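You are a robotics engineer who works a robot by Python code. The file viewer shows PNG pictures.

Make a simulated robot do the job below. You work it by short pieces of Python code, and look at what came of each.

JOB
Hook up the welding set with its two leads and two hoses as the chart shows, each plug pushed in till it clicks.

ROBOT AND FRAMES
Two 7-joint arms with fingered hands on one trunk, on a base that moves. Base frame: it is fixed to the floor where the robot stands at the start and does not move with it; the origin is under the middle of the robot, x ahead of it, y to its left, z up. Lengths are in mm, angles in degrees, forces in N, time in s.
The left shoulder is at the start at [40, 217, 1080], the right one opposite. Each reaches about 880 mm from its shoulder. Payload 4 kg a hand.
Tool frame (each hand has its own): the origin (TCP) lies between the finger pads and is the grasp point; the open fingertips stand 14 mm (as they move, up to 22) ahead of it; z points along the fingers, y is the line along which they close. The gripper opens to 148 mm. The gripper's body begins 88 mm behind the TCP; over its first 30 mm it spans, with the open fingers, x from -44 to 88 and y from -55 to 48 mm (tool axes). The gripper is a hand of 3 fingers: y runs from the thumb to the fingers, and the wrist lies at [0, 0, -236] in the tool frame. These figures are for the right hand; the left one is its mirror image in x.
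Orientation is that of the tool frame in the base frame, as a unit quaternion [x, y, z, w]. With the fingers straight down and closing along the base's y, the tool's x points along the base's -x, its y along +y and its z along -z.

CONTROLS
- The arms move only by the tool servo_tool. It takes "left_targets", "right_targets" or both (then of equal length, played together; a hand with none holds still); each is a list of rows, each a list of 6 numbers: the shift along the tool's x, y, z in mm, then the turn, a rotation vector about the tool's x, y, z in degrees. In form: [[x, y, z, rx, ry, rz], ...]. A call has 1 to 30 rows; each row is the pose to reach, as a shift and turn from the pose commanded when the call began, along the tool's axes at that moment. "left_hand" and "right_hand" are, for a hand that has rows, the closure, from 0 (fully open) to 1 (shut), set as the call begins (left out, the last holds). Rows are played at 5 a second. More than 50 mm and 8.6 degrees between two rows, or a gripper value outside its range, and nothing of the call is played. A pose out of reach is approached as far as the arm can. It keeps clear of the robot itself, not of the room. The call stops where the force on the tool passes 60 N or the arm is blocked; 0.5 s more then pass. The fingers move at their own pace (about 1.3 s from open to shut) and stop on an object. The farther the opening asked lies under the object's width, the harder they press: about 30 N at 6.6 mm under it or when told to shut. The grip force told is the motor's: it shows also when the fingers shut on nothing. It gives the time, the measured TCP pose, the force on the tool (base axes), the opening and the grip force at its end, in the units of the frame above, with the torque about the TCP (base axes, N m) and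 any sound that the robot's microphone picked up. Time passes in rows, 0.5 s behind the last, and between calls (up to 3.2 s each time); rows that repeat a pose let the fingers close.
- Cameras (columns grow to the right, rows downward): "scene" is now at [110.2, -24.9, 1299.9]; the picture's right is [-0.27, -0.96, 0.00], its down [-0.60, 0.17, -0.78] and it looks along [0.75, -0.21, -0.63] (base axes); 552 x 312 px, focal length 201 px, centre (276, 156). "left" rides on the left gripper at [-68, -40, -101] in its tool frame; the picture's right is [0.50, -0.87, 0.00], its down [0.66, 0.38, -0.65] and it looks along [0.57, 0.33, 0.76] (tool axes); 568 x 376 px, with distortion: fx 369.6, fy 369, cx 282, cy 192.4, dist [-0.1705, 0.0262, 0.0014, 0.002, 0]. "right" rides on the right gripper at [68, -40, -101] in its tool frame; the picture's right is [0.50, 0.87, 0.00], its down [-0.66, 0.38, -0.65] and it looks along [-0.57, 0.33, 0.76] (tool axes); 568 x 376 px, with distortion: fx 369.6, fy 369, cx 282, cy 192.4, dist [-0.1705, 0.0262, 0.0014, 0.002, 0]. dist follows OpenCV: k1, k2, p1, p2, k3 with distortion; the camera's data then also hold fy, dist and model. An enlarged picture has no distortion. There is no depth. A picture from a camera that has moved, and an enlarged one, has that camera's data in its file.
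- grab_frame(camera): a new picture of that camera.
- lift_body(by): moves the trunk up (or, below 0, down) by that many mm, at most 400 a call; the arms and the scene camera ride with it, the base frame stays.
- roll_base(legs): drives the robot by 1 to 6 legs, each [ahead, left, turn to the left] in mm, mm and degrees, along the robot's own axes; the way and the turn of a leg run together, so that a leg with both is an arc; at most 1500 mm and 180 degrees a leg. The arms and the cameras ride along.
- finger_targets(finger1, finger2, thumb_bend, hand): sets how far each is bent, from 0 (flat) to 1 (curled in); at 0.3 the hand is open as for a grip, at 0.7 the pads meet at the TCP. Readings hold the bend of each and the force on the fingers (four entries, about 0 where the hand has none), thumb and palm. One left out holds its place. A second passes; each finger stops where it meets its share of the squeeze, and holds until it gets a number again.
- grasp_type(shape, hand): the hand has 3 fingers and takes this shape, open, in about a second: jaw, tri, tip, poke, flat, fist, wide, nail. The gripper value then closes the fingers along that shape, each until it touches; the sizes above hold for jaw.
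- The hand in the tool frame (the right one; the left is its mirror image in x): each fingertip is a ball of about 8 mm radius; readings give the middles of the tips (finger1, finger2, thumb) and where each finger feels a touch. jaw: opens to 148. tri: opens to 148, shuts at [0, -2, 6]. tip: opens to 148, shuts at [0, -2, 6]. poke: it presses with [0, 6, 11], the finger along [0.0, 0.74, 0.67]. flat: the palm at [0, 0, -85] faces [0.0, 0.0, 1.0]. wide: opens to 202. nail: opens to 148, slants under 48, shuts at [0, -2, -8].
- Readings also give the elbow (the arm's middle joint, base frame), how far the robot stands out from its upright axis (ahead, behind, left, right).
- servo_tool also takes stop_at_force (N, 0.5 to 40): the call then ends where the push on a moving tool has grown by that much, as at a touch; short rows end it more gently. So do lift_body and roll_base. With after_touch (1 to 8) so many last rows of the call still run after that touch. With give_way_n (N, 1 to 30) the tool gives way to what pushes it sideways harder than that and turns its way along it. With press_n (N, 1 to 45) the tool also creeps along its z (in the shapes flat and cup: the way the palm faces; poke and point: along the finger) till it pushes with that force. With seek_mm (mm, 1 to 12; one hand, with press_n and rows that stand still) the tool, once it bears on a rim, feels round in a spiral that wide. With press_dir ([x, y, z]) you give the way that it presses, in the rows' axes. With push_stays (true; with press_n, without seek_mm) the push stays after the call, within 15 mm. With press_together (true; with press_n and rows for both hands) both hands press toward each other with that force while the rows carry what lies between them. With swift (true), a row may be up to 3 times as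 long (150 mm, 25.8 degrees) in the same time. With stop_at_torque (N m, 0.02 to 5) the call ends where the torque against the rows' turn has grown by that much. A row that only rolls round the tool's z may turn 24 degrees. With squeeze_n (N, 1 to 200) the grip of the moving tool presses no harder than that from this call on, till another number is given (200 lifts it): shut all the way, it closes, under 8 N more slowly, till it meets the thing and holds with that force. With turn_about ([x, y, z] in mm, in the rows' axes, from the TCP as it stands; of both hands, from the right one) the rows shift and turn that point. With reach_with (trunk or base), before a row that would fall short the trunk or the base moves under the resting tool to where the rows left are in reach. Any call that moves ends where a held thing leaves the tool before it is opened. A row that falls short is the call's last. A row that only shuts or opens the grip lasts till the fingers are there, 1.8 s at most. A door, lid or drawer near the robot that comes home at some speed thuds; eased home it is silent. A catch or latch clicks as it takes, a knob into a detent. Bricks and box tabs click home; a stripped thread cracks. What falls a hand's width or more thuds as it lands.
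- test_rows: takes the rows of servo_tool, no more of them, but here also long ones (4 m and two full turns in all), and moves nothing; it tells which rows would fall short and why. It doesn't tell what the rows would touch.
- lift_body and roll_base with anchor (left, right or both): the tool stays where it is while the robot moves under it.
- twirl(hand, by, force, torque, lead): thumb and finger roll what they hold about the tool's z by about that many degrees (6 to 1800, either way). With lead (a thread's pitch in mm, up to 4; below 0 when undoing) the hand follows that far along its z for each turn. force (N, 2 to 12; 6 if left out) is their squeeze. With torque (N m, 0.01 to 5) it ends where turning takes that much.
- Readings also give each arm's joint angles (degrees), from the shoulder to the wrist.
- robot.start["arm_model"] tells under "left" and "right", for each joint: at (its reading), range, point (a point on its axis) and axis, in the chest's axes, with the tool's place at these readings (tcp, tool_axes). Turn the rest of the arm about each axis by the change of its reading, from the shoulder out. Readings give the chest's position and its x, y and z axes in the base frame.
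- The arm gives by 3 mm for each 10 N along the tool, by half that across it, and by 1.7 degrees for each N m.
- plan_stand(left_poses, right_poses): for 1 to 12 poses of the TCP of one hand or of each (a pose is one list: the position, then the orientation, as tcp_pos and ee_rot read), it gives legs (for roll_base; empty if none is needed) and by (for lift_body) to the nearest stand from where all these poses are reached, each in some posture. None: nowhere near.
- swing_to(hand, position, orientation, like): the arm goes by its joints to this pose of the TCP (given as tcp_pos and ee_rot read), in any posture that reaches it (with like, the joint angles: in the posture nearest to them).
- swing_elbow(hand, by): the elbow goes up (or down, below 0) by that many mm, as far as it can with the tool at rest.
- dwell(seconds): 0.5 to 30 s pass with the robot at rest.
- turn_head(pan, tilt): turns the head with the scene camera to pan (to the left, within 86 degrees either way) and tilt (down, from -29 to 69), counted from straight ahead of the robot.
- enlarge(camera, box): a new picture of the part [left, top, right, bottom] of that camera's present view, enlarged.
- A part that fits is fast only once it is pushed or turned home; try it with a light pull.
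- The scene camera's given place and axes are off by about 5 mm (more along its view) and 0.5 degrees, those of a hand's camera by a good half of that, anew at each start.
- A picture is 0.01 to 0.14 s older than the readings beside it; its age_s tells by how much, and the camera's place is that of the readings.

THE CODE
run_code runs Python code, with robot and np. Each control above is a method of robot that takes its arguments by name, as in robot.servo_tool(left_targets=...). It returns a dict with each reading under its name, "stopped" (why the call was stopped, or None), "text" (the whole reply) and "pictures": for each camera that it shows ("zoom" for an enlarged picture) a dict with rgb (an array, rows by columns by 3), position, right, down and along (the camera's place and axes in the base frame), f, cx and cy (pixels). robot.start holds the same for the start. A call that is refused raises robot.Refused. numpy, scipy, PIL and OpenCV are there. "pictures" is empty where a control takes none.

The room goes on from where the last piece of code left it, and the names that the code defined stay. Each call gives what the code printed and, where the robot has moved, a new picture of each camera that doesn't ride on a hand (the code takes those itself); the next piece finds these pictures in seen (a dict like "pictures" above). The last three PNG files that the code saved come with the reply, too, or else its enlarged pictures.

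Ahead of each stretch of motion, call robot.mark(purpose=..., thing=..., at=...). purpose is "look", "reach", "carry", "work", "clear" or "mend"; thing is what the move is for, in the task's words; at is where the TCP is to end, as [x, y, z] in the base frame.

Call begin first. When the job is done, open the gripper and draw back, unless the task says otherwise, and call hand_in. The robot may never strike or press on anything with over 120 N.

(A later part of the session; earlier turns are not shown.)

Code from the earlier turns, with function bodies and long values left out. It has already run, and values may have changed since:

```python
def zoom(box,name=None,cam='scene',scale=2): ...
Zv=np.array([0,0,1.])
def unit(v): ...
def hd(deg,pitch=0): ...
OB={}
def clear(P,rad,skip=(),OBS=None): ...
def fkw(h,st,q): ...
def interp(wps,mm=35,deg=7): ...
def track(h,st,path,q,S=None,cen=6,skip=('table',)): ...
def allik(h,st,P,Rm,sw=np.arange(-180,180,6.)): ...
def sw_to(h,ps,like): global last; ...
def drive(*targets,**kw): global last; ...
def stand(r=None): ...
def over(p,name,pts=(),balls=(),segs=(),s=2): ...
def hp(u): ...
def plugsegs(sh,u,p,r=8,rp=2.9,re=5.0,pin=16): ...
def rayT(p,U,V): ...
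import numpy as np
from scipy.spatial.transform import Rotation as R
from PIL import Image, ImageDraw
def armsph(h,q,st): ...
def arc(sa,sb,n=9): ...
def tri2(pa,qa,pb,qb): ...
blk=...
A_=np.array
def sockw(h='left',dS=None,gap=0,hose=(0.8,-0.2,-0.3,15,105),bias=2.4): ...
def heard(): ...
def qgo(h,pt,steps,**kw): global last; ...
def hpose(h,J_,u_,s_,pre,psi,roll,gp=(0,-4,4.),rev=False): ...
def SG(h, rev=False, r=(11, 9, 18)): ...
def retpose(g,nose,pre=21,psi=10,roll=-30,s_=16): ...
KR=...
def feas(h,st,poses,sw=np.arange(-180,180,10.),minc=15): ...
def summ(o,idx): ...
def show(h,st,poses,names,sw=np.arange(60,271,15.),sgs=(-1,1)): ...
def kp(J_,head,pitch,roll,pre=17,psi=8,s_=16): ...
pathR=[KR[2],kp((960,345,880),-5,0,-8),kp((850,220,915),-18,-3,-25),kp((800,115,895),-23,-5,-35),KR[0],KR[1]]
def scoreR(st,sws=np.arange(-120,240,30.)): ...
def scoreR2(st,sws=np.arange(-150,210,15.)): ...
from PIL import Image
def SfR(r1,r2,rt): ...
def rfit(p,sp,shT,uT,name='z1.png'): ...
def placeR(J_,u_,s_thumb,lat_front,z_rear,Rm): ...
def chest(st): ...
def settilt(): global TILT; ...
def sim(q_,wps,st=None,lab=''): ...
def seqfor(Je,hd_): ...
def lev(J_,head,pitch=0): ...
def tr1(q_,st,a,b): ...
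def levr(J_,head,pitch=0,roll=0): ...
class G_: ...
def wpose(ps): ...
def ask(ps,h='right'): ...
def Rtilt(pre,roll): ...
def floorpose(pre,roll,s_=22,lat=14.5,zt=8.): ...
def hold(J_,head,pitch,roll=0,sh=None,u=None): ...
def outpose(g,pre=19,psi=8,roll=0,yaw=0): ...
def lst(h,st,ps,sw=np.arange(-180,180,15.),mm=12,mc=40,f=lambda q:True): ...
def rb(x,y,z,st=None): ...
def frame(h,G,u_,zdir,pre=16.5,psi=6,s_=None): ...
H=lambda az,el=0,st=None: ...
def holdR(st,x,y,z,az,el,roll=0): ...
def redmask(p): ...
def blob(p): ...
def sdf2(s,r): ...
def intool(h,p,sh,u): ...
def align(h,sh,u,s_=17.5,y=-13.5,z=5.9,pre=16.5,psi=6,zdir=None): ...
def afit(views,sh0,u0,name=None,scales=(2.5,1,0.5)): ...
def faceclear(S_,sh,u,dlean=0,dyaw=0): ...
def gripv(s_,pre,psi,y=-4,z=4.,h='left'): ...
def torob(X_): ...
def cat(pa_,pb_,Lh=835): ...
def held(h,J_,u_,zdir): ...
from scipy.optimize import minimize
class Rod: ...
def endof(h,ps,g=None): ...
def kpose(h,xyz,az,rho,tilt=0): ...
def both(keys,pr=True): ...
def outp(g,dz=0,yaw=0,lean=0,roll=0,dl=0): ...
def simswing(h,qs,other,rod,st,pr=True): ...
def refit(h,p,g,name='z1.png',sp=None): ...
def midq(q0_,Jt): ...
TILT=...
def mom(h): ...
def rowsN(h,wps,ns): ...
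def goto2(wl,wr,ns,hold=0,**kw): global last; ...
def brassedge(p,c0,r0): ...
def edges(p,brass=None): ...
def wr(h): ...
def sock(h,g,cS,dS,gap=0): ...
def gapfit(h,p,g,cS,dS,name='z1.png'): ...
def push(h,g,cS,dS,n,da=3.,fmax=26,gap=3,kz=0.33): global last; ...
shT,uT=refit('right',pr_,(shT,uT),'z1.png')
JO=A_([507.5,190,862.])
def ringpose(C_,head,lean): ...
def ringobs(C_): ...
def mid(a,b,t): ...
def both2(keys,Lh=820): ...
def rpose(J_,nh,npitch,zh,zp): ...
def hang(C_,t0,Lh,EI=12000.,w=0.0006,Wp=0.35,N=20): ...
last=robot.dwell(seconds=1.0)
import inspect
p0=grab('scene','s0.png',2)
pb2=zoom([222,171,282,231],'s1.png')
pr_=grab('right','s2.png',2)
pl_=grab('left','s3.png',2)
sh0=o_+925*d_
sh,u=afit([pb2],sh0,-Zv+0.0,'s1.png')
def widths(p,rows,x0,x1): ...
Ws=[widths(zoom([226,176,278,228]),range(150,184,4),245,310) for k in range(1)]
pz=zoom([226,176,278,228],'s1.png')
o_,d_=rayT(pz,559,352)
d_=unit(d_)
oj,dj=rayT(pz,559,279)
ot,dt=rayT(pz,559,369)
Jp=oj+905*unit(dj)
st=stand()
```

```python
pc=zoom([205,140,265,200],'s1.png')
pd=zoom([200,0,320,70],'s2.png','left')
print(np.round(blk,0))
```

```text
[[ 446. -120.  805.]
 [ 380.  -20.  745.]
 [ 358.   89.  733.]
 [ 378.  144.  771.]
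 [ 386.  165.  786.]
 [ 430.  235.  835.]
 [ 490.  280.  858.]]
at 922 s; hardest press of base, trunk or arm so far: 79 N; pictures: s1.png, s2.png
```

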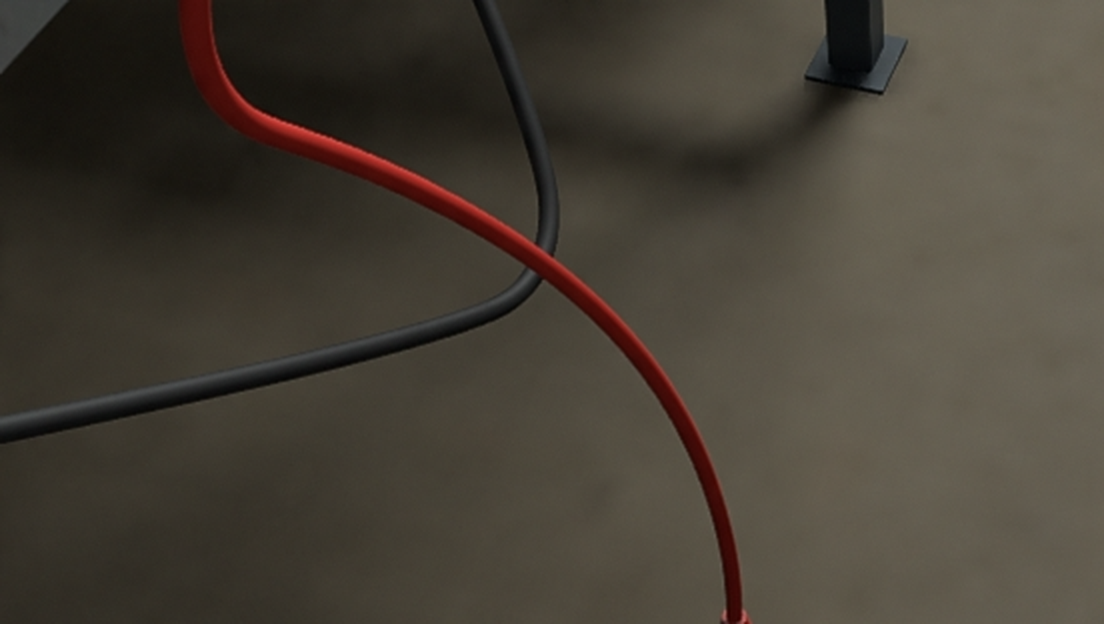

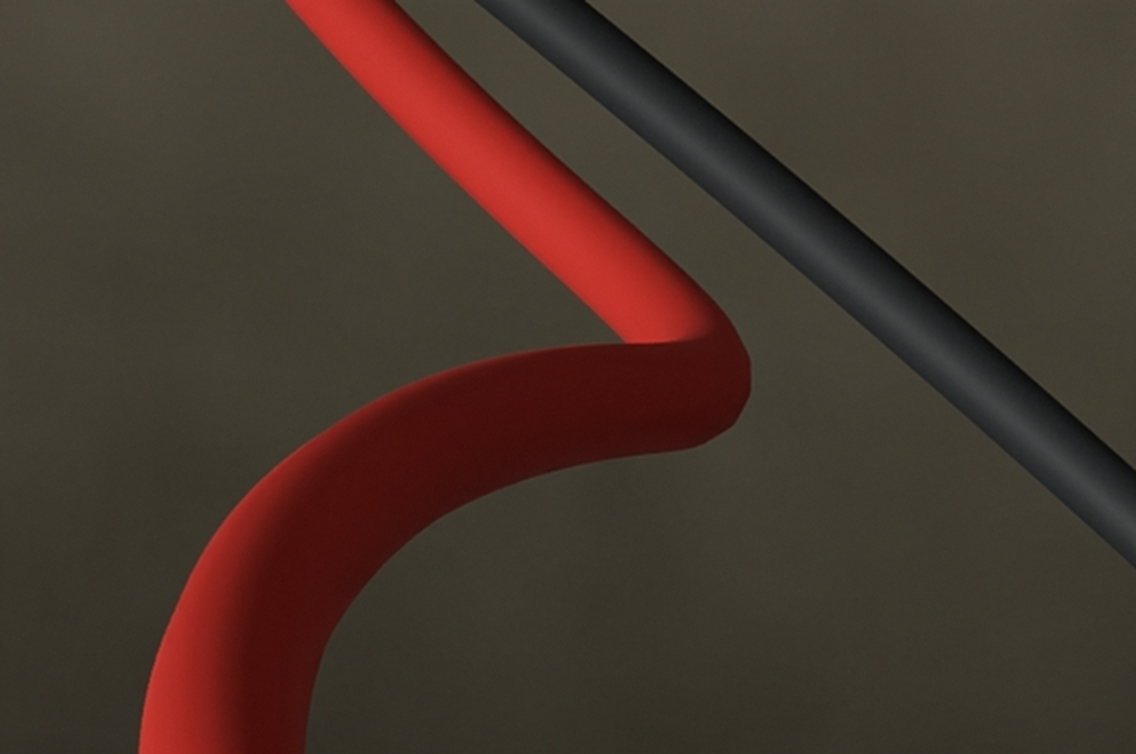

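```python
print(type(pathR), type(KR))
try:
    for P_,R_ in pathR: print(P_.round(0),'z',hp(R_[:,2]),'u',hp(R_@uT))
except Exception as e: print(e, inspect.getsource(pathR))
print(KR if not callable(KR) else '')
for k in (OB.items() if isinstance(OB,dict) else OB): print(k)
print(shT,uT,TILT)
for j in robot.start['arm_model']['right']['joints'] if isinstance(robot.start['arm_model']['right'],dict) and 'joints' in robot.start['arm_model']['right'] else []: print(j['range'])
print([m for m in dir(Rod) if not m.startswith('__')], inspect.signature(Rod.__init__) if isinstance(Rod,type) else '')
```

```text
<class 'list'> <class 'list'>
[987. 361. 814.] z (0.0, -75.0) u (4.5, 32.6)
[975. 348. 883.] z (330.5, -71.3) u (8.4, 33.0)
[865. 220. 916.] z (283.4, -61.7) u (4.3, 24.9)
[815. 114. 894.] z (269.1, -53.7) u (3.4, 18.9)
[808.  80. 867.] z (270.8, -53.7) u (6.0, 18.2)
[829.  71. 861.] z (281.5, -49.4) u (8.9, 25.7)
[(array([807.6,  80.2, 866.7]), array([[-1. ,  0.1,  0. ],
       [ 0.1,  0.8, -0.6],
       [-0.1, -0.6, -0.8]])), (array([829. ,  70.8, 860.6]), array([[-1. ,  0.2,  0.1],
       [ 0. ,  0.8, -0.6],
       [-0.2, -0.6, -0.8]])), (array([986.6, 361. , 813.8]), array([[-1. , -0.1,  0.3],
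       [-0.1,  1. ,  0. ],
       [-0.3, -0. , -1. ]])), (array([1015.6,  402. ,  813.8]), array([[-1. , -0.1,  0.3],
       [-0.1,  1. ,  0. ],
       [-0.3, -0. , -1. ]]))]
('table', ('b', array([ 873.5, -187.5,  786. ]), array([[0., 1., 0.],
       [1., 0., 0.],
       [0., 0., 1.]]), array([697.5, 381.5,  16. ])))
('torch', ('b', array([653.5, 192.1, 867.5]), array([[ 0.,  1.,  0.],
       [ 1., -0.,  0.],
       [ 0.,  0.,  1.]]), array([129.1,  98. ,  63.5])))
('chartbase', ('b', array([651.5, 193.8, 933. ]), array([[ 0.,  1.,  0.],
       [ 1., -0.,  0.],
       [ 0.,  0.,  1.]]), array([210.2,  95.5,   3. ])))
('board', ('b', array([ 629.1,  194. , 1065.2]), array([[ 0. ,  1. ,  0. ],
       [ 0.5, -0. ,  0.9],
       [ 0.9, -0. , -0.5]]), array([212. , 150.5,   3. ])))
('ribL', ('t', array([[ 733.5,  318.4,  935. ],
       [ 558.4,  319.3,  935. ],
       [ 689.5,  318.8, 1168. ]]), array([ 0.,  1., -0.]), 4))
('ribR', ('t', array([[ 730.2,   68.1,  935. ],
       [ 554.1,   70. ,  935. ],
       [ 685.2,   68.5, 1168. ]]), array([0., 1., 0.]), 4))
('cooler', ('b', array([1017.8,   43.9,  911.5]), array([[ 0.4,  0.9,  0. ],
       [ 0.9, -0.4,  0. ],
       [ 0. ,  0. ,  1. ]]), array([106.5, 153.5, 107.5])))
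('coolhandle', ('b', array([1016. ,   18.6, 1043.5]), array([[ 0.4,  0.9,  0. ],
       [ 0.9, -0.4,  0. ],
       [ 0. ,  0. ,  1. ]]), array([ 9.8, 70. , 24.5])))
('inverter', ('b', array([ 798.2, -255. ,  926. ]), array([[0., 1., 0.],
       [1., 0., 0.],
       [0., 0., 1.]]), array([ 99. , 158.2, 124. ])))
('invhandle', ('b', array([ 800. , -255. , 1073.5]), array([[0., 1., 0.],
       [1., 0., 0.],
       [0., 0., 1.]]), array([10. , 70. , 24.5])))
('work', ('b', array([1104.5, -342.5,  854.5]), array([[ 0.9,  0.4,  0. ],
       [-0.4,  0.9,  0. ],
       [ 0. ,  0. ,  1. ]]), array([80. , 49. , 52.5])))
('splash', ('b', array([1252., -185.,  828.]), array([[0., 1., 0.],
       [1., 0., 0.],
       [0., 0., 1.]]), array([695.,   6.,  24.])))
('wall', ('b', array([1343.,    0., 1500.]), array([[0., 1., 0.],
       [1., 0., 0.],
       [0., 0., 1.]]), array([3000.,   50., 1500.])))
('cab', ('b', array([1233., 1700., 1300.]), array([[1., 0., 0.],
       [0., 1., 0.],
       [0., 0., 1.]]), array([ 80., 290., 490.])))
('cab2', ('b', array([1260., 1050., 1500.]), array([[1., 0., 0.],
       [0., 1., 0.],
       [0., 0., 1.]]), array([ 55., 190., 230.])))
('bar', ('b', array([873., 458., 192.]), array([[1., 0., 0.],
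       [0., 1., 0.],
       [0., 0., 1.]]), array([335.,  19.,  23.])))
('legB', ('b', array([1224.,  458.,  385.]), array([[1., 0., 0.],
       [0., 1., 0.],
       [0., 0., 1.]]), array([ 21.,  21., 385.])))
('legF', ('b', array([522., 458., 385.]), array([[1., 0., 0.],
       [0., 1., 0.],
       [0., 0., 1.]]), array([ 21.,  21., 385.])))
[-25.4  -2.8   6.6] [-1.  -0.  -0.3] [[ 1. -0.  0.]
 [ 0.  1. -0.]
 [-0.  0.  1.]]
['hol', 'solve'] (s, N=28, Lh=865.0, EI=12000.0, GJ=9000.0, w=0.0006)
at 922 s; hardest press of base, trunk or arm so far: 79 N; pictures: none, as the robot has not moved
```

```python
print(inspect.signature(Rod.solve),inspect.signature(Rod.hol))
import dis
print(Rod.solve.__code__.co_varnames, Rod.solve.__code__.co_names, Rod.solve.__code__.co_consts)
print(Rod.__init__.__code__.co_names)
m=robot.start['arm_model']['right']; print(type(m), list(m.keys()) if isinstance(m,dict) else len(m))
print(str(m)[:1500])
q=A_(last['right_joint angles']); print(armsph('right',q,stand())[1].round(0)); print(armsph('left',A_(last['left_joint angles']),stand())[1].round(0))
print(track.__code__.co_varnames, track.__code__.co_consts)
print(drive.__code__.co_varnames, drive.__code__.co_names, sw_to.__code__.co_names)
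```

```text
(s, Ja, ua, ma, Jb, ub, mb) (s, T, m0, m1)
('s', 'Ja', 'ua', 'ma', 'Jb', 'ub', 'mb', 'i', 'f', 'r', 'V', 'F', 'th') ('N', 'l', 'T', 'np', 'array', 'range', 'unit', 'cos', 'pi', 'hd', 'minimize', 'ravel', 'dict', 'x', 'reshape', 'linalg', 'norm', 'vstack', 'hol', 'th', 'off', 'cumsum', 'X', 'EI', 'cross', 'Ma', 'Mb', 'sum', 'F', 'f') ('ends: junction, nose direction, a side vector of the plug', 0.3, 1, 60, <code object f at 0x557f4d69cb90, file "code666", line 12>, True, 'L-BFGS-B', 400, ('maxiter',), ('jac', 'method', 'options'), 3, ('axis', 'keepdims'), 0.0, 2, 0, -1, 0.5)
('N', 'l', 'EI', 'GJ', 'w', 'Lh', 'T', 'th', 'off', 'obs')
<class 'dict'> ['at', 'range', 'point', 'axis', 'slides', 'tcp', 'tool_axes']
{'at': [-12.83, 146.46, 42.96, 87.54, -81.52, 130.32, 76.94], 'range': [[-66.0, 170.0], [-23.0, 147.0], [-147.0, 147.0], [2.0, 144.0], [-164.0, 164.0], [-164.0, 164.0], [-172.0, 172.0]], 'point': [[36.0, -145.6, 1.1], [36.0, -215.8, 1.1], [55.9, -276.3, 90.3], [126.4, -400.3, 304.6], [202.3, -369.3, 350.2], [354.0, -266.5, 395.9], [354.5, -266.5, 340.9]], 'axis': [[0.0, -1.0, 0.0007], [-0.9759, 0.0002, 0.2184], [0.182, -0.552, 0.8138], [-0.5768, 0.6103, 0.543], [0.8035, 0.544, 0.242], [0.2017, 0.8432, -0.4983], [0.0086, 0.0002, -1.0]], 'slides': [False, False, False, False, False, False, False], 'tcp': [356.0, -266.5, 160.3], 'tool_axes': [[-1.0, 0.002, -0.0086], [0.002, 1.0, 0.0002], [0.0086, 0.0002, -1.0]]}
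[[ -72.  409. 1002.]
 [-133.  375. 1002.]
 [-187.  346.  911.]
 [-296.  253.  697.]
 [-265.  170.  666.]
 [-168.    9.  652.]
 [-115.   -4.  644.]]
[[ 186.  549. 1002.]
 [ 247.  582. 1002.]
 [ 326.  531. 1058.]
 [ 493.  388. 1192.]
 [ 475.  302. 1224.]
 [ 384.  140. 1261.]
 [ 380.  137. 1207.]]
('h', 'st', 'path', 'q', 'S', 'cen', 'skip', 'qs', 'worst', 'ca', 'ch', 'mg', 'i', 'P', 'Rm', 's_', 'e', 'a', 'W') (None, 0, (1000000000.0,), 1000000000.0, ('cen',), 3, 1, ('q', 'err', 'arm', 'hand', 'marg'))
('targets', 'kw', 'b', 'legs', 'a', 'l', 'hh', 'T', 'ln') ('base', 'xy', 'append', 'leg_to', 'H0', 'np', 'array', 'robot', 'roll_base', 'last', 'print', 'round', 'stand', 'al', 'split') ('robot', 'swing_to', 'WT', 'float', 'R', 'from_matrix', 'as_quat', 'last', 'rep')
at 922 s; hardest press of base, trunk or arm so far: 79 N; pictures: none, as the robot has not moved
```

```python
def rod2(Ja,ta,Jb,ub,Lh,T0=None,N=24,EI=12000.,w=0.0006,obs=None):
    "ta: tangent leaving A; ub: nose direction at B. no twist. returns X, moment on plug (world), force on plug"
    l=Lh/N; k=np.full(N+1,EI/l); k[0]*=2; k[-1]*=2; D=Jb-Ja
    def f(x):
        V=x.reshape(N,3); n=np.linalg.norm(V,axis=1,keepdims=True); T=V/n; F=np.vstack([ta,T,ub]); c=np.clip((F[:-1]*F[1:]).sum(1),-.95,1)
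        E=(k*2*(1-c)/(1+c)).sum(); dc=-4*k/(1+c)**2; G=dc[:-1,None]*F[:-2]+dc[1:,None]*F[2:]
        wz=w*l*l*(N-np.arange(N)-.5); E+=wz@T[:,2]; G[:,2]+=wz
        e=l*T.sum(0)-D; E+=0.5*e@e; G+=l*e
        if obs is not None:
            X_=Ja+l*np.cumsum(T,0); Eo,Go=obs(X_); E+=Eo; G+=l*np.cumsum(Go[::-1],0)[::-1]
        G=(G-T*(G*T).sum(1,keepdims=True))/n; return E,G.ravel()
    if T0 is None:
        T0=np.array([unit(unit(D)-Zv*1.2*np.cos(np.pi*(i+.5)/N)+ta*max(0,1-i/4)*2+ub*max(0,1-(N-1-i)/4)*2) for i in range(N)])
    r=minimize(f,T0.ravel(),jac=True,method='L-BFGS-B',options=dict(maxiter=1500,maxfun=3000)); T=r.x.reshape(N,3); T/=np.linalg.norm(T,axis=1,keepdims=True)
    X_=np.vstack([Ja,Ja+l*np.cumsum(T,0)]); Mb=np.cross(ub,T[-1])*2*EI/l; Fb=l*T.sum(0)-D
    return X_,Mb,Fb,T
RG=A_([368,112,1030.]); tR=hd(225,10)
def mdesc(Mb,ps,g=None):
    sh,u=g or (shT,uT); uw=ps[1]@u; zw=ps[1]@unit(A_([0,0,1.])-u*u[2]); # + = raises prelean (rear toward hand)
    return round(Mb@np.cross(uw,zw)), round(Mb@zw)
T_=None
for J_,hh,pp in [((300,-10,470),165,-90),((220,-10,520),175,-70),((130,-10,580),180,-50),((60,-10,660),185,-30),((20,-10,760),190,-15),((0,0,860),190,0),((0,0,880),190,15)]:
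    ps=hold(J_,hh,pp); X_,Mb,Fb,T_=rod2(RG,tR,A_(J_,float),hd(hh,pp),650,T_); 
    X2,M2,F2,T2=rod2(JO,hd(180),A_(J_,float),hd(hh,pp),865)
    print(J_,hh,pp,'ring',mdesc(Mb,ps),Fb.round(1),'| free',mdesc(M2,ps),F2.round(1),X2[X2[:,2].argmin()].round(0))
```

```text
(300, -10, 470) 165 -90 ring (16, 14) [-0.1 -0.1  0.2] | free (71, 39) [-0.1 -0.2 -0.6] [300. -10. 469.]
(220, -10, 520) 175 -70 ring (33, 34) [-0.2 -0.2 -0.4] | free (68, 42) [-0.2 -0.3 -0.6] [220. -10. 519.]
(130, -10, 580) 180 -50 ring (27, 53) [-0.3 -0.2 -0.6] | free (-119, -20) [-0.3 -0.3 -0.6] [367. 175. 546.]
(60, -10, 660) 185 -30 ring (3, 71) [-0.4 -0.2 -0.7] | free (-117, 8) [-0.4 -0.3 -0.5] [313. 138. 542.]
(20, -10, 760) 190 -15 ring (-33, 82) [-0.6 -0.2 -0.7] | free (-117, 19) [-0.4 -0.4 -0.4] [270. 145. 563.]
(0, 0, 860) 190 0 ring (-67, 75) [-0.7 -0.2 -0.6] | free (-114, 24) [-0.5 -0.3 -0.3] [243. 142. 592.]
(0, 0, 880) 190 15 ring (-62, 62) [-0.7 -0.1 -0.5] | free (-104, 14) [-0.5 -0.3 -0.3] [227. 149. 594.]
at 922 s; hardest press of base, trunk or arm so far: 79 N; pictures: none, as the robot has not moved
```

```python
OBd=dict(OB) if not isinstance(OB,dict) else OB
BX=[OBd[k][1:] for k in ('table','torch','chartbase','board','cooler','legF')]
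print([np.round(b[1],2).tolist() for b in BX[3:5]])
CAPS=[(A_([555,280,858.]),A_([490,280,858.]),11.),(A_([490,280,858.]),A_([430,235,835.]),4.),(A_([430,235,835.]),A_([378,144,771.]),4.)]
def obsf(X_,k=0.05,rad=4.5):
    n=len(X_); Xp=np.vstack([JO,X_[:-1]]); E=0; G=np.zeros_like(X_)
    for t in (1.,.5):
        Q=Xp*(1-t)+X_*t; g=np.zeros_like(Q)
        for c,Ax,hs in BX:
            v=(Q-c)@Ax.T; dq=np.abs(v)-hs; mx=dq.max(1); m=mx<rad
            if not m.any(): continue
            v,dq,mx=v[m],dq[m],mx[m]; o=np.maximum(dq,0); no=np.linalg.norm(o,axis=1); dd=np.where(mx>0,no,mx)
            nn=np.where((mx>0)[:,None],o/(no[:,None]+1e-9),(dq==mx[:,None])*1.)*np.sign(v); pen=np.maximum(rad-dd,0); E+=0.5*k*(pen**2).sum(); g[m]-=k*pen[:,None]*(nn@Ax)
        for a,b,r in CAPS:
            s=np.clip((Q-a)@(b-a)/((b-a)@(b-a)),0,1); v=Q-a-s[:,None]*(b-a); dd=np.linalg.norm(v,axis=1); pen=np.maximum(rad+r+3-dd,0); E+=0.5*k*(pen**2).sum(); g-=k*pen[:,None]*v/dd[:,None]
        G+=t*g; G[:-1]+=(1-t)*g[1:]
    return E,G
import matplotlib; matplotlib.use('Agg')
```

```text
[[[0.01, 1.0, 0.0], [0.5, -0.01, 0.87], [0.87, -0.01, -0.5]], [[0.4, 0.92, 0.0], [0.92, -0.4, 0.0], [0.0, 0.0, 1.0]]]
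Traceback (most recent call last):
  File "code711", line 18, in <module>
    import matplotlib; matplotlib.use('Agg')
    ^^^^^^^^^^^^^^^^^
ModuleNotFoundError: No module named 'matplotlib'
at 922 s; hardest press of base, trunk or arm so far: 79 N; pictures: none, as the robot has not moved
```

```python
import time
def hosepath(keys,T_=None,step=40,N=36,w=0.0008,pr=True):
    out=[]; 
    for (Ja,ha,pa),(Jb,hb,pb_) in zip(keys[:-1],keys[1:]):
        Ja,Jb=A_(Ja,float),A_(Jb,float); n=int(np.ceil(max(np.linalg.norm(Jb-Ja)/step,abs(hb-ha)/12,1)))
        for t in np.linspace(0,1,n+1)[1:]:
            J_=Ja+(Jb-Ja)*t; hh=ha+(hb-ha)*t; pp=pa+(pb_-pa)*t
            X_,Mb,Fb,T_=rod2(JO,hd(180),J_,hd(hh,pp),865,T_,N=N,w=w,obs=obsf); out.append((X_,mdesc(Mb,hold(J_,hh,pp)),Fb,t==1))
        if pr: print(np.round(Jb),hb,pb_,'M',out[-1][1],'maxM',np.abs([o[1] for o in out[-n:]]).max(0),'F %.1f'%max(np.linalg.norm(o[2]) for o in out[-n:]),'low',X_[X_[:,2].argmin()].round(0))
    return out,T_
def drawh(out,name='s1.png',every=2):
    im=Image.new('RGB',(1300,800),'white'); dr=ImageDraw.Draw(im)
    top=lambda v:(700-(v[1]+150)*.7,780-(v[0]+250)*.55*1.1) ; top=lambda v:(620-(v[1]+100)*.62,790-(v[0]+200)*.62)
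    sd=lambda v:(680+(v[0]+100)*.52,700-(v[2]-450)*.75)
    for c,Ax,hs in BX:
        cs=[c+(A_([i,j,k])*hs)@Ax for i in(-1,1) for j in(-1,1) for k in(-1,1)]
        for i in range(8):
            for b in (1,2,4):
                if not i&b:
                    dr.line([top(np.maximum(cs[i],[-1e3,-150,0])),top(np.maximum(cs[i|b],[-1e3,-150,0]))],fill='gray'); dr.line([sd(cs[i]),sd(cs[i|b])],fill='gray')
    for a,b,r in CAPS: dr.line([top(a),top(b)],fill='black',width=3); dr.line([sd(a),sd(b)],fill='black',width=3)
    for i,(X_,_,_,k) in enumerate(out):
        if i%every and not k: continue
        for p,q_ in zip(X_[:-1],X_[1:]):
            col='red' if p[2]>800 else 'blue'; dr.line([top(p),top(q_)],fill=col,width=2 if k else 1); dr.line([sd(p),sd(q_)],fill=col,width=2 if k else 1)
    im.save(name)
t0=time.time()
keysA=[((30,-20,900),180,0),((-100,0,900),150,0),((100,480,900),150,0),((280,600,900),110,0),((650,560,900),70,0),((960,480,900),30,0),((960,345,885),8,15)]
outA,TA=hosepath(keysA); drawh(outA); print(time.time()-t0)
```

```text
[-100.    0.  900.] 150 0 M (-86, 12) maxM [102  34] F 0.6 low [220.  25. 669.]
[100. 480. 900.] 150 0 M (-127, -11) maxM [136  88] F 0.8 low [252. 265. 611.]
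[280. 600. 900.] 110 0 M (-117, 41) maxM [130  41] F 0.7 low [233. 282. 649.]
[650. 560. 900.] 70 0 M (-74, 74) maxM [125  74] F 0.7 low [325. 361. 693.]
[960. 480. 900.] 30 0 M (-45, 59) maxM [74 98] F 0.6 low [455. 422. 803.]
[960. 345. 885.] 8 15 M (-15, 53) maxM [38 57] F 0.4 low [503. 433. 805.]
4.534815549850464
at 922 s; hardest press of base, trunk or arm so far: 79 N; pictures: s1.png
```

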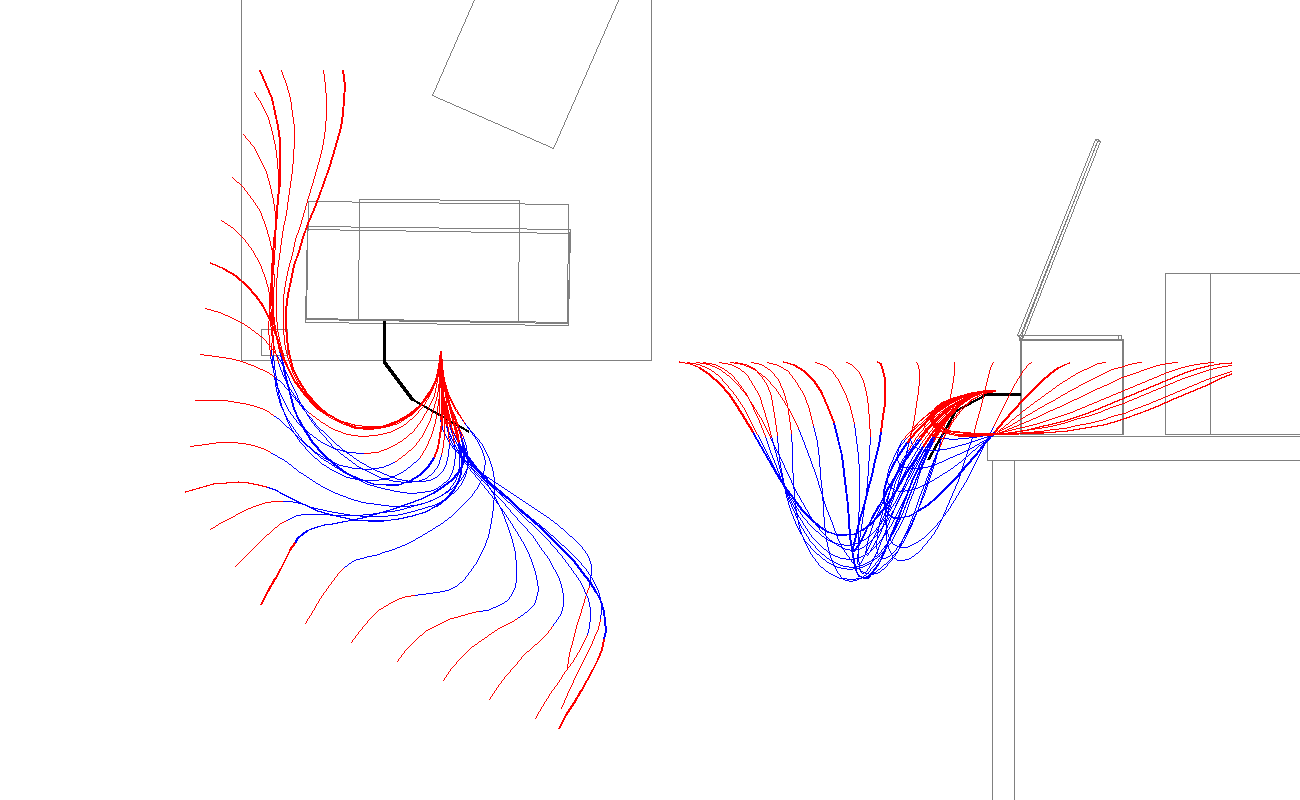

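```python
def relp(st,ah,lf,z,hrel,pitch,roll=0): return hold(A_([st[0],st[1],z])+ah*hd(st[2])+lf*hd(st[2]+90),st[2]+hrel,pitch,roll)
def qat(ps,sw_,f,st=None):
    return [q_ for s,q_,m in allik('right',st or stand(),*ps,sw=A_([sw_])) if f(q_)][0]
st=stand(); stU=(*st[:3],1300.); stR=(900,940,8,1300.)
G=A_([300,-10,465.])
for zz,sw_ in ((-15,105.),(-30,105.),(-30,90.)):
    ps=frame('right',G,-Zv+1e-4*hd(0),hd(zz)); q=qat(ps,sw_,lambda q:q[5]<0); print('zdir',zz,q.round(0))
    q=sim(q,[hold((190,-10,520),178+zz/2,-65),hold((70,-10,580),175,-35)],st,'arc')
    q=sim(q,[relp(stU,420,-340,930,215,0),relp(stU,380,-400,950,190,15),relp(stU,250,-500,950,145,15),relp(stU,100,-570,950,100,15),relp(stU,0,-590,950,60,15),relp(stU,-23,-590,900,15,15)],stU,'round')
    q=sim(q,[hold((960,345,890),0,20,-10)]+pathR[2:],stR,'ret')
```

```text
zdir -15 [  47.   18. -109.   49.  -97.  -38.  -88.]
arc
    [45, 35, -112, 61, -104, -58, -71] m35 e0 c437 j6min39
    [80, 59, -135, 100, -117, -16, -79] m12 e0 c556 j6min16
round
    [104, 74, -135, 121, -124, 51, -86] m12 e0 c630 j6min0
    [112, 76, -136, 121, -122, 76, -77] m11 e0 c689 j6min54
    [115, 110, -128, 130, -139, 100, -63] m10 e0 c714 j6min77
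    [109, 136, -114, 129, -145, 110, -50] m11 e0 c716 j6min101
    [92, 143, -110, 125, -132, 92, -14] m4 e0 c716 j6min91
    [101, 144, -118, 117, -138, 93, 24] m3 e0 c716 j6min92
ret
    [94, 144, -122, 121, -141, 75, 66] m3 e0 c10 j6min74
    [77, 144, -133, 101, -144, 26, 93] m3 e0 c21 j6min25
    [87, 136, -141, 76, -141, 20, 91] m4 e0 c12 j6min20
    [98, 135, -144, 59, -111, 17, 53] m3 e0 c4 j6min16
    [104, 137, -142, 55, -91, 11, 34] m3 e0 c-7 j6min10
zdir -30 [  47.   16. -115.   59.  -52.  -49. -117.]
arc
    [49, 34, -122, 68, -80, -63, -85] m25 e0 c420 j6min49
    [84, 56, -143, 100, -106, -21, -86] m4 e0 c550 j6min21
round
    [93, 76, -121, 121, -125, 57, -90] m4 e0 c630 j6min1
    [100, 78, -121, 121, -125, 81, -79] m22 e0 c689 j6min59
    [100, 107, -119, 130, -134, 91, -57] m14 e0 c714 j6min81
    [99, 133, -113, 129, -137, 98, -42] m13 e0 c716 j6min91
    [94, 144, -110, 125, -134, 94, -16] m3 e0 c716 j6min94
    [102, 144, -118, 117, -138, 94, 24] m3 e0 c716 j6min93
ret
    [94, 144, -122, 121, -141, 75, 66] m3 e0 c9 j6min74
    [77, 144, -133, 101, -143, 26, 93] m3 e0 c20 j6min25
    [87, 136, -141, 76, -141, 20, 91] m4 e0 c12 j6min20
    [98, 135, -144, 59, -111, 17, 53] m3 e0 c4 j6min16
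    [104, 137, -142, 55, -91, 11, 34] m3 e0 c-7 j6min10
zdir -30 [  41.   18. -100.   59.  -63.  -40. -124.]
arc
    [43, 36, -109, 68, -93, -55, -85] m38 e0 c420 j6min40
    [81, 58, -138, 100, -113, -18, -82] m9 e0 c550 j6min18
round
    [99, 75, -129, 121, -125, 54, -88] m9 e0 c630 j6min0
    [107, 77, -129, 121, -123, 78, -78] m18 e0 c689 j6min57
    [109, 108, -124, 130, -136, 96, -60] m14 e0 c714 j6min79
    [105, 134, -113, 129, -141, 104, -46] m13 e0 c716 j6min96
    [92, 143, -110, 125, -132, 91, -14] m4 e0 c716 j6min91
    [102, 144, -118, 117, -138, 94, 24] m3 e0 c716 j6min91
ret
    [94, 144, -122, 121, -141, 75, 66] m3 e0 c10 j6min74
    [77, 144, -133, 101, -143, 26, 93] m3 e0 c21 j6min25
    [87, 136, -141, 76, -141, 20, 91] m4 e0 c12 j6min20
    [98, 135, -144, 59, -111, 17, 53] m3 e0 c4 j6min16
    [104, 137, -142, 55, -91, 11, 34] m3 e0 c-7 j6min10
at 922 s; hardest press of base, trunk or arm so far: 79 N; pictures: none, as the robot has not moved
```

```python
import heapq
def dp(chain,q_end=None,q0f=None,sw=np.arange(-180,180,8.),mmin=8,thr=38):
    "chain: list of (st,pose)"
    Ls=[]
    for st_,ps in chain:
        s=[(s_,q_,m) for s_,q_,m in allik('right',st_,*ps,sw=sw) if m>mmin]
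        s=[x for x in s if clear(*(lambda S_:(S_[:,:3],S_[:,3]))(armsph('right',x[1],st_)[0]))[0]>25]
        Ls.append(s)
    print([len(s) for s in Ls])
    Q=[np.array([x[1] for x in s]) for s in Ls]; Pn=[np.array([max(0,30-x[2])**2/40 for x in s]) for s in Ls]
    dist={};prev={};hq=[]
    for j,x in enumerate(Ls[0]):
        if q0f is None or q0f(x[1]): heapq.heappush(hq,(Pn[0][j],0,j,None))
    best=None
    while hq:
        c,i,j,p=heapq.heappop(hq)
        if (i,j) in dist: continue
        dist[i,j]=c; prev[i,j]=p
        if i==len(Ls)-1 and (q_end is None or np.abs(Q[i][j]-q_end).max()<25): best=(i,j); break
        for i2 in (i,i+1):
            if i2>=len(Ls) or not len(Ls[i2]): continue
            dq=Q[i2]-Q[i][j]; ok=np.where(np.abs(dq).max(1)<thr)[0]
            for j2 in ok:
                if (i2,j2) not in dist: heapq.heappush(hq,(c+np.linalg.norm(dq[j2])+Pn[i2][j2],i2,int(j2),(i,j)))
    if best is None: print('no path; reached',max(k[0] for k in dist)); return None,Ls
    path=[]
    while best: path.append(best); best=prev[best]
    return [(i,*Ls[i][j]) for i,j in path[::-1]],Ls
def dense(st_,wps,mm=60,deg=12): return [(st_,ps) for ps in interp(wps,mm,deg)]
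psG=frame('right',G,-Zv+1e-4*hd(0),hd(-15))
c1=[(st,psG)]+dense(st,[psG,hold((190,-10,520),170,-65),hold((70,-10,580),175,-35)])
pU=hold((70,-10,879),175,-35)
c2=dense(stU,[pU,relp(stU,440,-340,930,215,0),relp(stU,380,-400,950,190,15),relp(stU,250,-500,950,145,15),relp(stU,100,-570,950,100,15),relp(stU,0,-590,950,60,15),relp(stU,-23,-590,900,15,15)])
c3=dense(stR,[relp(stR,-23,-590,900,15,15),hold((960,345,890),0,20,-10)]+pathR[2:])
t0=time.time(); path,Ls=dp(c1+c2+c3,A_([-29,78,-111,57,-35,-54,110])); print(time.time()-t0,len(c1),len(c2),len(c3))
if path:
    for i,s_,q_,m in path: print(i,int(s_),q_.round(0).astype(int).tolist(),int(m))
```

```text
[41, 41, 46, 52, 43, 35, 35, 38, 33, 30, 32, 29, 34, 31, 43, 43, 40, 47, 54, 58, 59, 63, 53, 45, 40, 35, 50, 57, 58, 59, 45, 43, 44, 55, 63, 35, 21, 14, 22, 24]
no path; reached 36
6.622668743133545 7 23 10
at 922 s; hardest press of base, trunk or arm so far: 79 N; pictures: none, as the robot has not moved
```

```python
for i in (33,35,36,37,39):
    print(i,(c1+c2+c3)[i][1][0].round(0))
    for s_,q_,m in Ls[i][::2]: print('    ',int(s_),q_.round(0).astype(int).tolist(),int(m))
```

```text
33 [941. 307. 913.]
     -180 [30, 118, -124, 116, -13, -21, 20] 23
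     -172 [19, 115, -119, 116, 140, 25, -152] 19
     -164 [5, 112, -112, 116, 128, 30, -139] 28
     -156 [-10, 110, -103, 116, 120, 37, -130] 28
     -148 [153, 70, 88, 116, 115, 44, -124] 17
     -148 [-27, 110, -92, 116, 115, 44, -124] 28
     -140 [136, 70, 99, 116, 111, 51, -120] 28
     -140 [-44, 110, -81, 116, 111, 51, -120] 21
     -132 [119, 69, 108, 116, 107, 58, -116] 28
     -124 [105, 66, 116, 116, 105, 66, -114] 28
     -116 [93, 64, 122, 116, 103, 74, -111] 25
     -108 [82, 60, 125, 116, 101, 81, -110] 21
     -100 [73, 57, 128, 116, 100, 89, -108] 19
     -92 [65, 53, 129, 116, 98, 97, -107] 18
     -84 [58, 49, 129, 116, 97, 105, -105] 17
     -76 [51, 46, 129, 116, 96, 112, -104] 18
     -68 [45, 42, 128, 116, 95, 120, -103] 19
     -52 [33, 35, 124, 116, 94, 136, -102] 22
     -36 [21, 29, 120, 116, 39, -152, -153] 12
     20 [-20, 16, 97, 116, 88, -154, -94] 10
     28 [-26, 15, 93, 116, 87, -146, -94] 18
     36 [-33, 15, 89, 116, 87, -138, -93] 26
     52 [-45, 16, 81, 116, 85, -122, -91] 21
     68 [-57, 19, 74, 116, 83, -106, -89] 9
     140 [70, 136, -128, 116, -139, 38, 95] 11
     148 [63, 132, -129, 116, -143, 32, 106] 14
     156 [56, 128, -129, 116, -150, 26, 121] 13
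     172 [40, 121, -127, 116, 7, -20, -5] 20
35 [865. 220. 916.]
     -148 [17, 105, -138, 101, -42, -50, 78] 8
     -140 [-1, 101, -127, 101, -39, -57, 86] 20
     -132 [151, 81, 75, 101, -36, -64, 93] 19
     -132 [-29, 99, -105, 101, -36, -64, 93] 36
     -124 [115, 81, 105, 101, -33, -70, 100] 41
     -116 [87, 79, 127, 101, -29, -77, 107] 20
     -108 [69, 75, 138, 101, -24, -83, 114] 8
     -44 [15, 41, 137, 101, 119, 126, -89] 9
     -28 [5, 33, 131, 101, 42, -130, -164] 8
     -20 [1, 30, 128, 101, 48, -131, -156] 15
     -12 [-4, 27, 124, 101, 53, -130, -150] 22
     -4 [-9, 24, 120, 101, 58, -128, -144] 26
     4 [-15, 21, 116, 101, 61, -125, -139] 30
     12 [-20, 19, 112, 101, 64, -122, -134] 34
     28 [-30, 16, 104, 101, 68, -112, -127] 35
     44 [-41, 14, 95, 101, 71, -101, -122] 24
     60 [-52, 14, 85, 101, 72, -89, -117] 13
     68 [-58, 15, 81, 101, -155, 82, 19] 8
36 [840. 167. 905.]
     -132 [-17, 94, -116, 90, -36, -56, 94] 30
     -124 [98, 85, 122, 90, -33, -62, 101] 24
     -36 [6, 40, 137, 90, 135, 109, -71] 10
     -20 [-2, 33, 129, 90, 144, 111, -59] 17
     -12 [-7, 30, 125, 90, 149, 110, -53] 14
     -4 [-12, 27, 121, 90, 155, 109, -46] 9
     12 [-21, 23, 113, 90, 52, -105, -146] 26
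     28 [-31, 20, 104, 90, 58, -98, -137] 34
     44 [-42, 18, 94, 90, 62, -89, -130] 24
     60 [-52, 18, 85, 90, 65, -79, -123] 14
     68 [-57, 19, 80, 90, -156, 74, 19] 8
37 [815. 114. 894.]
     -132 [92, 92, 134, 76, -37, -48, 95] 12
     -28 [-3, 40, 136, 76, 148, 91, -56] 11
     4 [-19, 30, 118, 76, 39, -89, -160] 12
     20 [-28, 26, 109, 76, 46, -85, -150] 21
     36 [-37, 24, 99, 76, 51, -79, -142] 28
     52 [-46, 24, 89, 76, 56, -72, -134] 19
     68 [-56, 24, 80, 76, 59, -64, -127] 10
39 [829.  71. 861.]
     -148 [109, 105, 132, 55, -52, -41, 95] 14
     -140 [120, 103, 114, 55, -46, -45, 100] 32
     -132 [-45, 78, -87, 55, -41, -49, 105] 20
     -132 [135, 102, 93, 55, -41, -49, 105] 35
     -124 [-31, 77, -108, 55, -36, -53, 110] 35
     -124 [149, 103, 72, 55, -36, -53, 110] 20
     -116 [-19, 76, -127, 55, -30, -57, 114] 19
     -116 [161, 104, 53, 55, -30, -57, 114] 8
     36 [-37, 30, 99, 55, 58, -60, -161] 10
     44 [-41, 30, 94, 55, 61, -56, -158] 13
     52 [-45, 30, 88, 55, 64, -52, -156] 16
     60 [-48, 30, 83, 55, 67, -48, -153] 17
at 922 s; hardest press of base, trunk or arm so far: 79 N; pictures: none, as the robot has not moved
```

```python
t0=time.time(); path,Ls=dp(c1+c2+c3,A_([-29,78,-111,57,-35,-54,110]),sw=np.arange(-180,180,3.),thr=30); print(time.time()-t0,len(c1),len(c2),len(c3))
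if path:
    for i,s_,q_,m in path: print(i,int(s_),q_.round(0).astype(int).tolist(),int(m))
```

```text
[108, 114, 125, 139, 117, 94, 97, 100, 92, 80, 82, 85, 85, 87, 116, 112, 102, 121, 147, 155, 161, 163, 142, 120, 108, 100, 141, 153, 155, 155, 121, 117, 115, 151, 165, 87, 59, 40, 61, 67]
no path; reached 34
13.659343719482422 7 23 10
at 922 s; hardest press of base, trunk or arm so far: 79 N; pictures: none, as the robot has not moved
```

```python
c3=dense(stR,[relp(stR,-23,-590,900,15,15),hold((960,345,890),0,20,-10)]+pathR[2:],30,5)
t0=time.time(); path,Ls=dp(c1+c2+c3,A_([-29,78,-111,57,-35,-54,110]),sw=np.arange(-180,180,3.),thr=35); print(time.time()-t0,len(c1),len(c2),len(c3))
if path:
    for i,s_,q_,m in path: print(i,int(s_),q_.round(0).astype(int).tolist(),int(m))
```

```text
[108, 114, 125, 139, 117, 94, 97, 100, 92, 80, 82, 85, 85, 87, 116, 112, 102, 121, 147, 155, 161, 163, 142, 120, 108, 100, 141, 153, 155, 155, 121, 121, 118, 117, 117, 115, 139, 151, 166, 165, 126, 87, 72, 59, 41, 40, 51, 61, 61, 67]
no path; reached 40
17.157639026641846 7 23 20
at 922 s; hardest press of base, trunk or arm so far: 79 N; pictures: none, as the robot has not moved
```

```python
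def reach(Ls,start,thr=30,back=False):
    Q=[np.array([x[1] for x in s]) for s in Ls]; seen_=set(start); stk=list(start)
    while stk:
        i,j=stk.pop()
        for i2 in (i,i-1 if back else i+1):
            if not 0<=i2<len(Ls) or not len(Ls[i2]): continue
            for j2 in np.where(np.abs(Q[i2]-Q[i][j]).max(1)<thr)[0]:
                if (i2,int(j2)) not in seen_: seen_.add((i2,int(j2))); stk.append((i2,int(j2)))
    return seen_
n=len(Ls); qE=A_([-29,78,-111,57,-35,-54,110])
B=reach(Ls,[(n-1,j) for j,x in enumerate(Ls[-1]) if np.abs(x[1]-qE).max()<25],35,True)
Fw=reach(Ls,[(0,j) for j in range(len(Ls[0]))],35)
print(min(i for i,j in B))
for i in list(range(min(i for i,j in B),42,2)):
    for nm,Sx in (('B',B),('F',Fw)):
        xs=[Ls[i][j] for i2,j in sorted(Sx) if i2==i]
        if nm=='F' and i<34: continue
        if xs: print(i,nm,len(xs),[(int(x[0]),x[1].round(0).astype(int).tolist()) for x in sorted(xs,key=lambda x:-x[2])[:(1 if nm=='B' else 12):4]])
```

```text
16
16 B 1 [(174, [-40, 138, -32, 129, 37, -9, -150])]
18 B 13 [(-180, [-34, 134, -47, 131, -4, -10, -98])]
20 B 28 [(-180, [-21, 128, -65, 130, -1, -9, -91])]
22 B 46 [(-180, [-8, 125, -80, 128, 2, -7, -84])]
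24 B 40 [(-180, [2, 125, -92, 126, 9, -5, -79])]
26 B 49 [(-180, [7, 123, -99, 123, 25, -4, -78])]
28 B 50 [(-180, [9, 119, -100, 119, 38, -4, -68])]
30 B 37 [(-180, [12, 117, -103, 118, 20, -5, -35])]
32 B 36 [(-180, [14, 116, -106, 119, 1, -10, -5])]
34 B 35 [(-180, [16, 116, -108, 120, -3, -16, 9])]
34 F 17 [(159, [45, 123, -120, 120, -138, 25, 115]), (150, [56, 126, -122, 120, -132, 33, 100]), (165, [38, 120, -117, 120, -147, 21, 128])]
36 B 32 [(-180, [24, 117, -116, 119, -7, -20, 17])]
36 F 12 [(153, [56, 127, -126, 119, -143, 30, 114]), (144, [65, 131, -127, 119, -138, 37, 100]), (135, [73, 135, -126, 119, -136, 45, 90])]
38 B 30 [(-156, [-1, 110, -113, 113, -41, -39, 68])]
38 F 6 [(150, [64, 133, -132, 113, -147, 28, 111]), (141, [71, 138, -130, 113, -141, 35, 96])]
40 B 13 [(-138, [-22, 102, -107, 106, -39, -57, 87])]
40 F 2 [(147, [70, 138, -135, 106, -151, 24, 109])]
at 922 s; hardest press of base, trunk or arm so far: 79 N; pictures: none, as the robot has not moved
```

```python
ch=c1+c2+c3
for i in (3,6,7,10,13,16,19,22):
    xs=[Ls[i][j] for i2,j in sorted(Fw) if i2==i]; xs=sorted([x for x in xs if x[0]%360>=90 and x[0]%360<=215 and x[0]%15==0],key=lambda x:x[0]%360)
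    print(i,endof('right',ch[i][1])[0].round(0),hp(endof('right',ch[i][1])[1]))
    for x in xs: print('     ',int(x[0]%360),x[1].round(0).astype(int).tolist(),int(x[2]))
```

```text
3 [190. -10. 520.] (170.0, -65.0)
      90 [28, 36, -73, 61, -148, -44, -56] 15
      90 [28, 36, -73, 61, 9, 44, 101] 58
      105 [36, 36, -92, 61, -125, -49, -66] 38
      105 [36, 36, -92, 61, 29, 49, 88] 55
      120 [44, 35, -110, 61, -105, -57, -71] 37
      120 [44, 35, -110, 61, 44, 57, 78] 37
      135 [51, 32, -127, 61, -88, -66, -73] 19
      135 [51, 32, -127, 61, 56, 67, 71] 19
6 [ 70. -10. 580.] (175.0, -35.0)
      90 [21, 61, -51, 100, 108, -32, 43] 44
      105 [41, 65, -80, 100, 122, -18, 29] 41
      120 [64, 64, -112, 100, -1, 9, 145] 26
      135 [81, 58, -138, 100, -113, -18, -82] 8
      135 [81, 58, -138, 100, 58, 18, 89] 8
7 [ 41. -17. 892.] (169.1, -26.3)
      90 [21, 65, -48, 107, 91, -40, 72] 36
      90 [21, 65, -48, 107, -110, 40, -129] 36
      105 [46, 70, -82, 107, 90, -25, 72] 36
      105 [46, 70, -82, 107, -103, 25, -121] 36
      120 [75, 68, -119, 107, 88, -9, 73] 27
      120 [75, 68, -119, 107, -97, 9, -112] 27
10 [-53. -35. 930.] (153.4, -0.0)
      90 [39, 73, -55, 117, 91, -78, 118] 26
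      90 [39, 73, -55, 117, -133, 78, -106] 26
      105 [80, 75, -105, 117, 88, -61, 118] 26
      105 [80, 75, -105, 117, -125, 61, -95] 26
13 [-134.  -11.  950.] (128.4, 15.0)
      90 [40, 78, -52, 121, 106, -100, 151] 21
      90 [40, 78, -52, 121, -136, 100, -91] 22
      105 [97, 79, -118, 121, 102, -82, 147] 22
      105 [97, 79, -118, 121, -125, 82, -80] 22
16 [-246.   38.  950.] (94.7, 15.0)
      90 [-49, 75, 37, 129, -140, 102, -70] 15
      105 [82, 98, -104, 129, -130, 84, -58] 15
      120 [14, 102, -46, 129, -123, 66, -48] 15
      135 [-12, 111, -31, 129, -117, 49, -38] 15
      150 [-25, 121, -29, 129, -115, 33, -26] 15
      165 [-35, 132, -30, 129, -122, 17, -7] 15
19 [-351.  104.  950.] (60.9, 15.0)
      90 [109, 123, -119, 131, -141, 104, -54] 12
      105 [88, 118, -110, 131, -132, 85, -42] 12
      120 [62, 115, -96, 131, -125, 68, -31] 12
      135 [34, 115, -81, 131, -120, 51, -20] 12
      150 [9, 119, -67, 131, -119, 34, -8] 12
      165 [-11, 124, -59, 131, -129, 19, 14] 12
22 [-434.  174.  950.] (28.4, 15.0)
      90 [104, 137, -112, 128, -141, 104, -40] 9
      105 [88, 133, -111, 128, -131, 86, -28] 13
      120 [72, 129, -108, 128, -123, 68, -17] 15
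      135 [53, 126, -102, 128, -117, 51, -7] 15
      150 [33, 124, -96, 128, -115, 34, 4] 15
      165 [12, 124, -88, 128, -120, 18, 21] 15
at 922 s; hardest press of base, trunk or arm so far: 79 N; pictures: none, as the robot has not moved
```

```python
G=A_([300,-10,465.]); psG=frame('right',G,-Zv+1e-4*hd(0),hd(-15)); psP=(psG[0]-130*hd(-15),psG[1])
lst('right',st,psP,sw=np.arange(75,136,15.),mm=8,mc=30)
q0=A_(last['right_joint angles']); qP=qat(psP,105.,lambda q:q[5]<0)
def showj(qs,st_=None,h='right',n=9):
    st_=st_ or stand()
    for qa,qb in zip(qs[:-1],qs[1:]):
        Pa,Pb=fkw(h,st_,qa)[0],fkw(h,st_,qb)[0]
        for t in np.linspace(0,1,n):
            q_=qa+(qb-qa)*t; P_,R_=fkw(h,st_,q_); s=np.clip((P_-Pa)@(Pb-Pa)/((Pb-Pa)@(Pb-Pa)),0,1)
            J_,u_,_=endof(h,(P_,R_)); print('  %.2f'%t,P_.round(0),'z',np.round(hp(R_[:,2])),'u',np.round(hp(u_)),'dev %.0f'%np.linalg.norm(P_-Pa-s*(Pb-Pa)),'elb',armsph(h,q_,st_)[1][3].round(0))
showj([q0,qP])
```

```text
75 [18, 34, -59, 71, 1, 22, 107] m 56 c 540 table
     90 [26, 37, -77, 71, -132, -26, -86] m 32 c 539 table
     90 [26, 37, -77, 71, 35, 26, 80] m 59 c 540 table
     105 [36, 37, -96, 71, -106, -36, -97] m 51 c 539 table
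     105 [36, 37, -96, 71, 55, 36, 65] m 51 c 540 table
     120 [45, 35, -114, 71, -88, -47, -99] m 33 c 539 table
     120 [45, 35, -114, 71, 68, 47, 57] m 33 c 540 table
     135 [52, 31, -131, 71, -72, -58, -96] m 15 c 539 table
     135 [52, 31, -131, 71, 77, 58, 53] m 15 c 540 table
  0.00 [ 59. -45. 617.] z [347.  -8.] u [225. -40.] dev 0 elb [-296.  253.  697.]
  0.12 [ 74. -25. 514.] z [349. -31.] u [235.  -6.] dev 50 elb [-283.  235.  698.]
  0.25 [ 58. -29. 441.] z [340. -49.] u [254.  27.] dev 110 elb [-270.  217.  701.]
  0.38 [ 36. -58. 409.] z [316. -56.] u [298.  51.] dev 155 elb [-259.  200.  706.]
  0.50 [ 34. -95. 415.] z [297. -47.] u [ 1. 44.] dev 170 elb [-249.  184.  712.]
  0.62 [  61. -116.  445.] z [296. -33.] u [37. 16.] dev 152 elb [-240.  168.  719.]
  0.75 [ 108. -104.  475.] z [307. -21.] u [ 65. -18.] dev 113 elb [-232.  154.  727.]
  0.88 [154. -54. 486.] z [325. -14.] u [103. -48.] dev 62 elb [-226.  139.  737.]
  1.00 [170.  21. 466.] z [345. -16.] u [174. -56.] dev 0 elb [-221.  126.  748.]
at 922 s; hardest press of base, trunk or arm so far: 79 N; pictures: none, as the robot has not moved
```

```python
G=A_([300,-10,465.]); psG=frame('right',G,-Zv+1e-4*hd(0),hd(-50))
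c1=[(st,psG)]+dense(st,[psG,rpose((220,-70,540),220,-45,-50,0),rpose((130,-100,660),220,5,-50,0)])
pU=rpose((130,-100,959),220,5,-50,0); pC=rpose((-60,-60,1000),200,75,-65,0)
c2=dense(stU,[pU,rpose((40,-80,990),215,50,-58,0),pC])
def xf(ps,sa,sb):
    Rz=R.from_rotvec(Zv*np.radians(sb[2]-sa[2])).as_matrix(); return A_([sb[0],sb[1],0])+Rz@(ps[0]-A_([sa[0],sa[1],0])),Rz@ps[1]
stB=(930,1040,-45,1300.); pB=xf(pC,stU,stB); print(endof('right',pB)[0].round(0),hp(pB[1][:,2]))
stC=(920,1040,8,1300.)
c3=[(s_,pB) for s_ in arc(stB,stC,8)]
pD=xf(hold((960,345,900),5,20,-25),stR,stC)
c4=dense(stC,[pB,pD],40,8)
c5=dense(stR,[hold((960,345,900),5,20,-25)]+pathR[2:],30,5)
ch=c1+c2+c3+c4+c5
t0=time.time(); path,Ls=dp(ch,qE,sw=np.arange(-180,180,3.),thr=35); print(time.time()-t0,np.cumsum([len(c) for c in (c1,c2,c3,c4,c5)]))
if path:
    for i,s_,q_,m in path: print(i,int(s_),q_.round(0).astype(int).tolist(),int(m))
```

```text
[1001.  463. 1000.] (315.9, -15.8)
[84, 97, 98, 100, 110, 155, 122, 117, 101, 94, 104, 113, 106, 96, 87, 74, 61, 57, 57, 0, 0, 0, 0, 0, 64, 26, 30, 53, 53, 59, 60, 71, 82, 110, 101, 105, 116, 148, 165, 161, 158, 119, 87, 72, 59, 41, 40, 51, 61, 61, 67]
no path; reached 18
16.852673053741455 [11 18 26 37 51]
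at 922 s; hardest press of base, trunk or arm so far: 79 N; pictures: none, as the robot has not moved
```

```python
stU=(*st[:3],1330.); stR=(900,940,8,1300.)
c1=[(st,psG)]+dense(st,[psG,rpose((220,-70,530),220,-45,-50,0),rpose((130,-100,620),220,5,-50,0)])
pU=rpose((130,-100,949),220,5,-50,0); pC=rpose((-60,-60,950),200,75,-65,-5)
c2=dense(stU,[pU,rpose((40,-80,950),215,50,-58,0),pC])
stB=(930,1080,-45,1330.); pB=xf(pC,stU,stB); print(endof('right',pB)[0].round(0),hp(pB[1][:,2]))
stC=(920,1090,8,1330.)
c3=[(s_,pB) for s_ in arc(stB,stC,8)]
pD=xf(hold((960,345,900),5,20,-25),stR,stC)
c4=dense(stC,[pB,pD],40,8)
c5=dense(stR,[hold((960,345,900),5,20,-25)]+pathR[2:],30,5)
ch=c1+c2+c3+c4+c5
t0=time.time(); path,Ls=dp(ch,qE,sw=np.arange(-180,180,3.),thr=35); print(time.time()-t0,np.cumsum([len(c) for c in (c1,c2,c3,c4,c5)]))
if path:
    for i,s_,q_,m in path: print(i,int(s_),q_.round(0).astype(int).tolist(),int(m))
```

```text
[1001.  503.  950.] (314.7, -16.1)
[84, 97, 98, 102, 114, 156, 132, 125, 115, 102, 104, 123, 121, 114, 109, 94, 88, 81, 82, 92, 107, 101, 88, 90, 53, 26, 40, 56, 68, 58, 51, 58, 62, 83, 115, 125, 127, 148, 165, 161, 158, 119, 87, 72, 59, 41, 40, 51, 61, 61, 67]
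no path; reached 50
15.922666072845459 [11 18 26 37 51]
at 922 s; hardest press of base, trunk or arm so far: 79 N; pictures: none, as the robot has not moved
```

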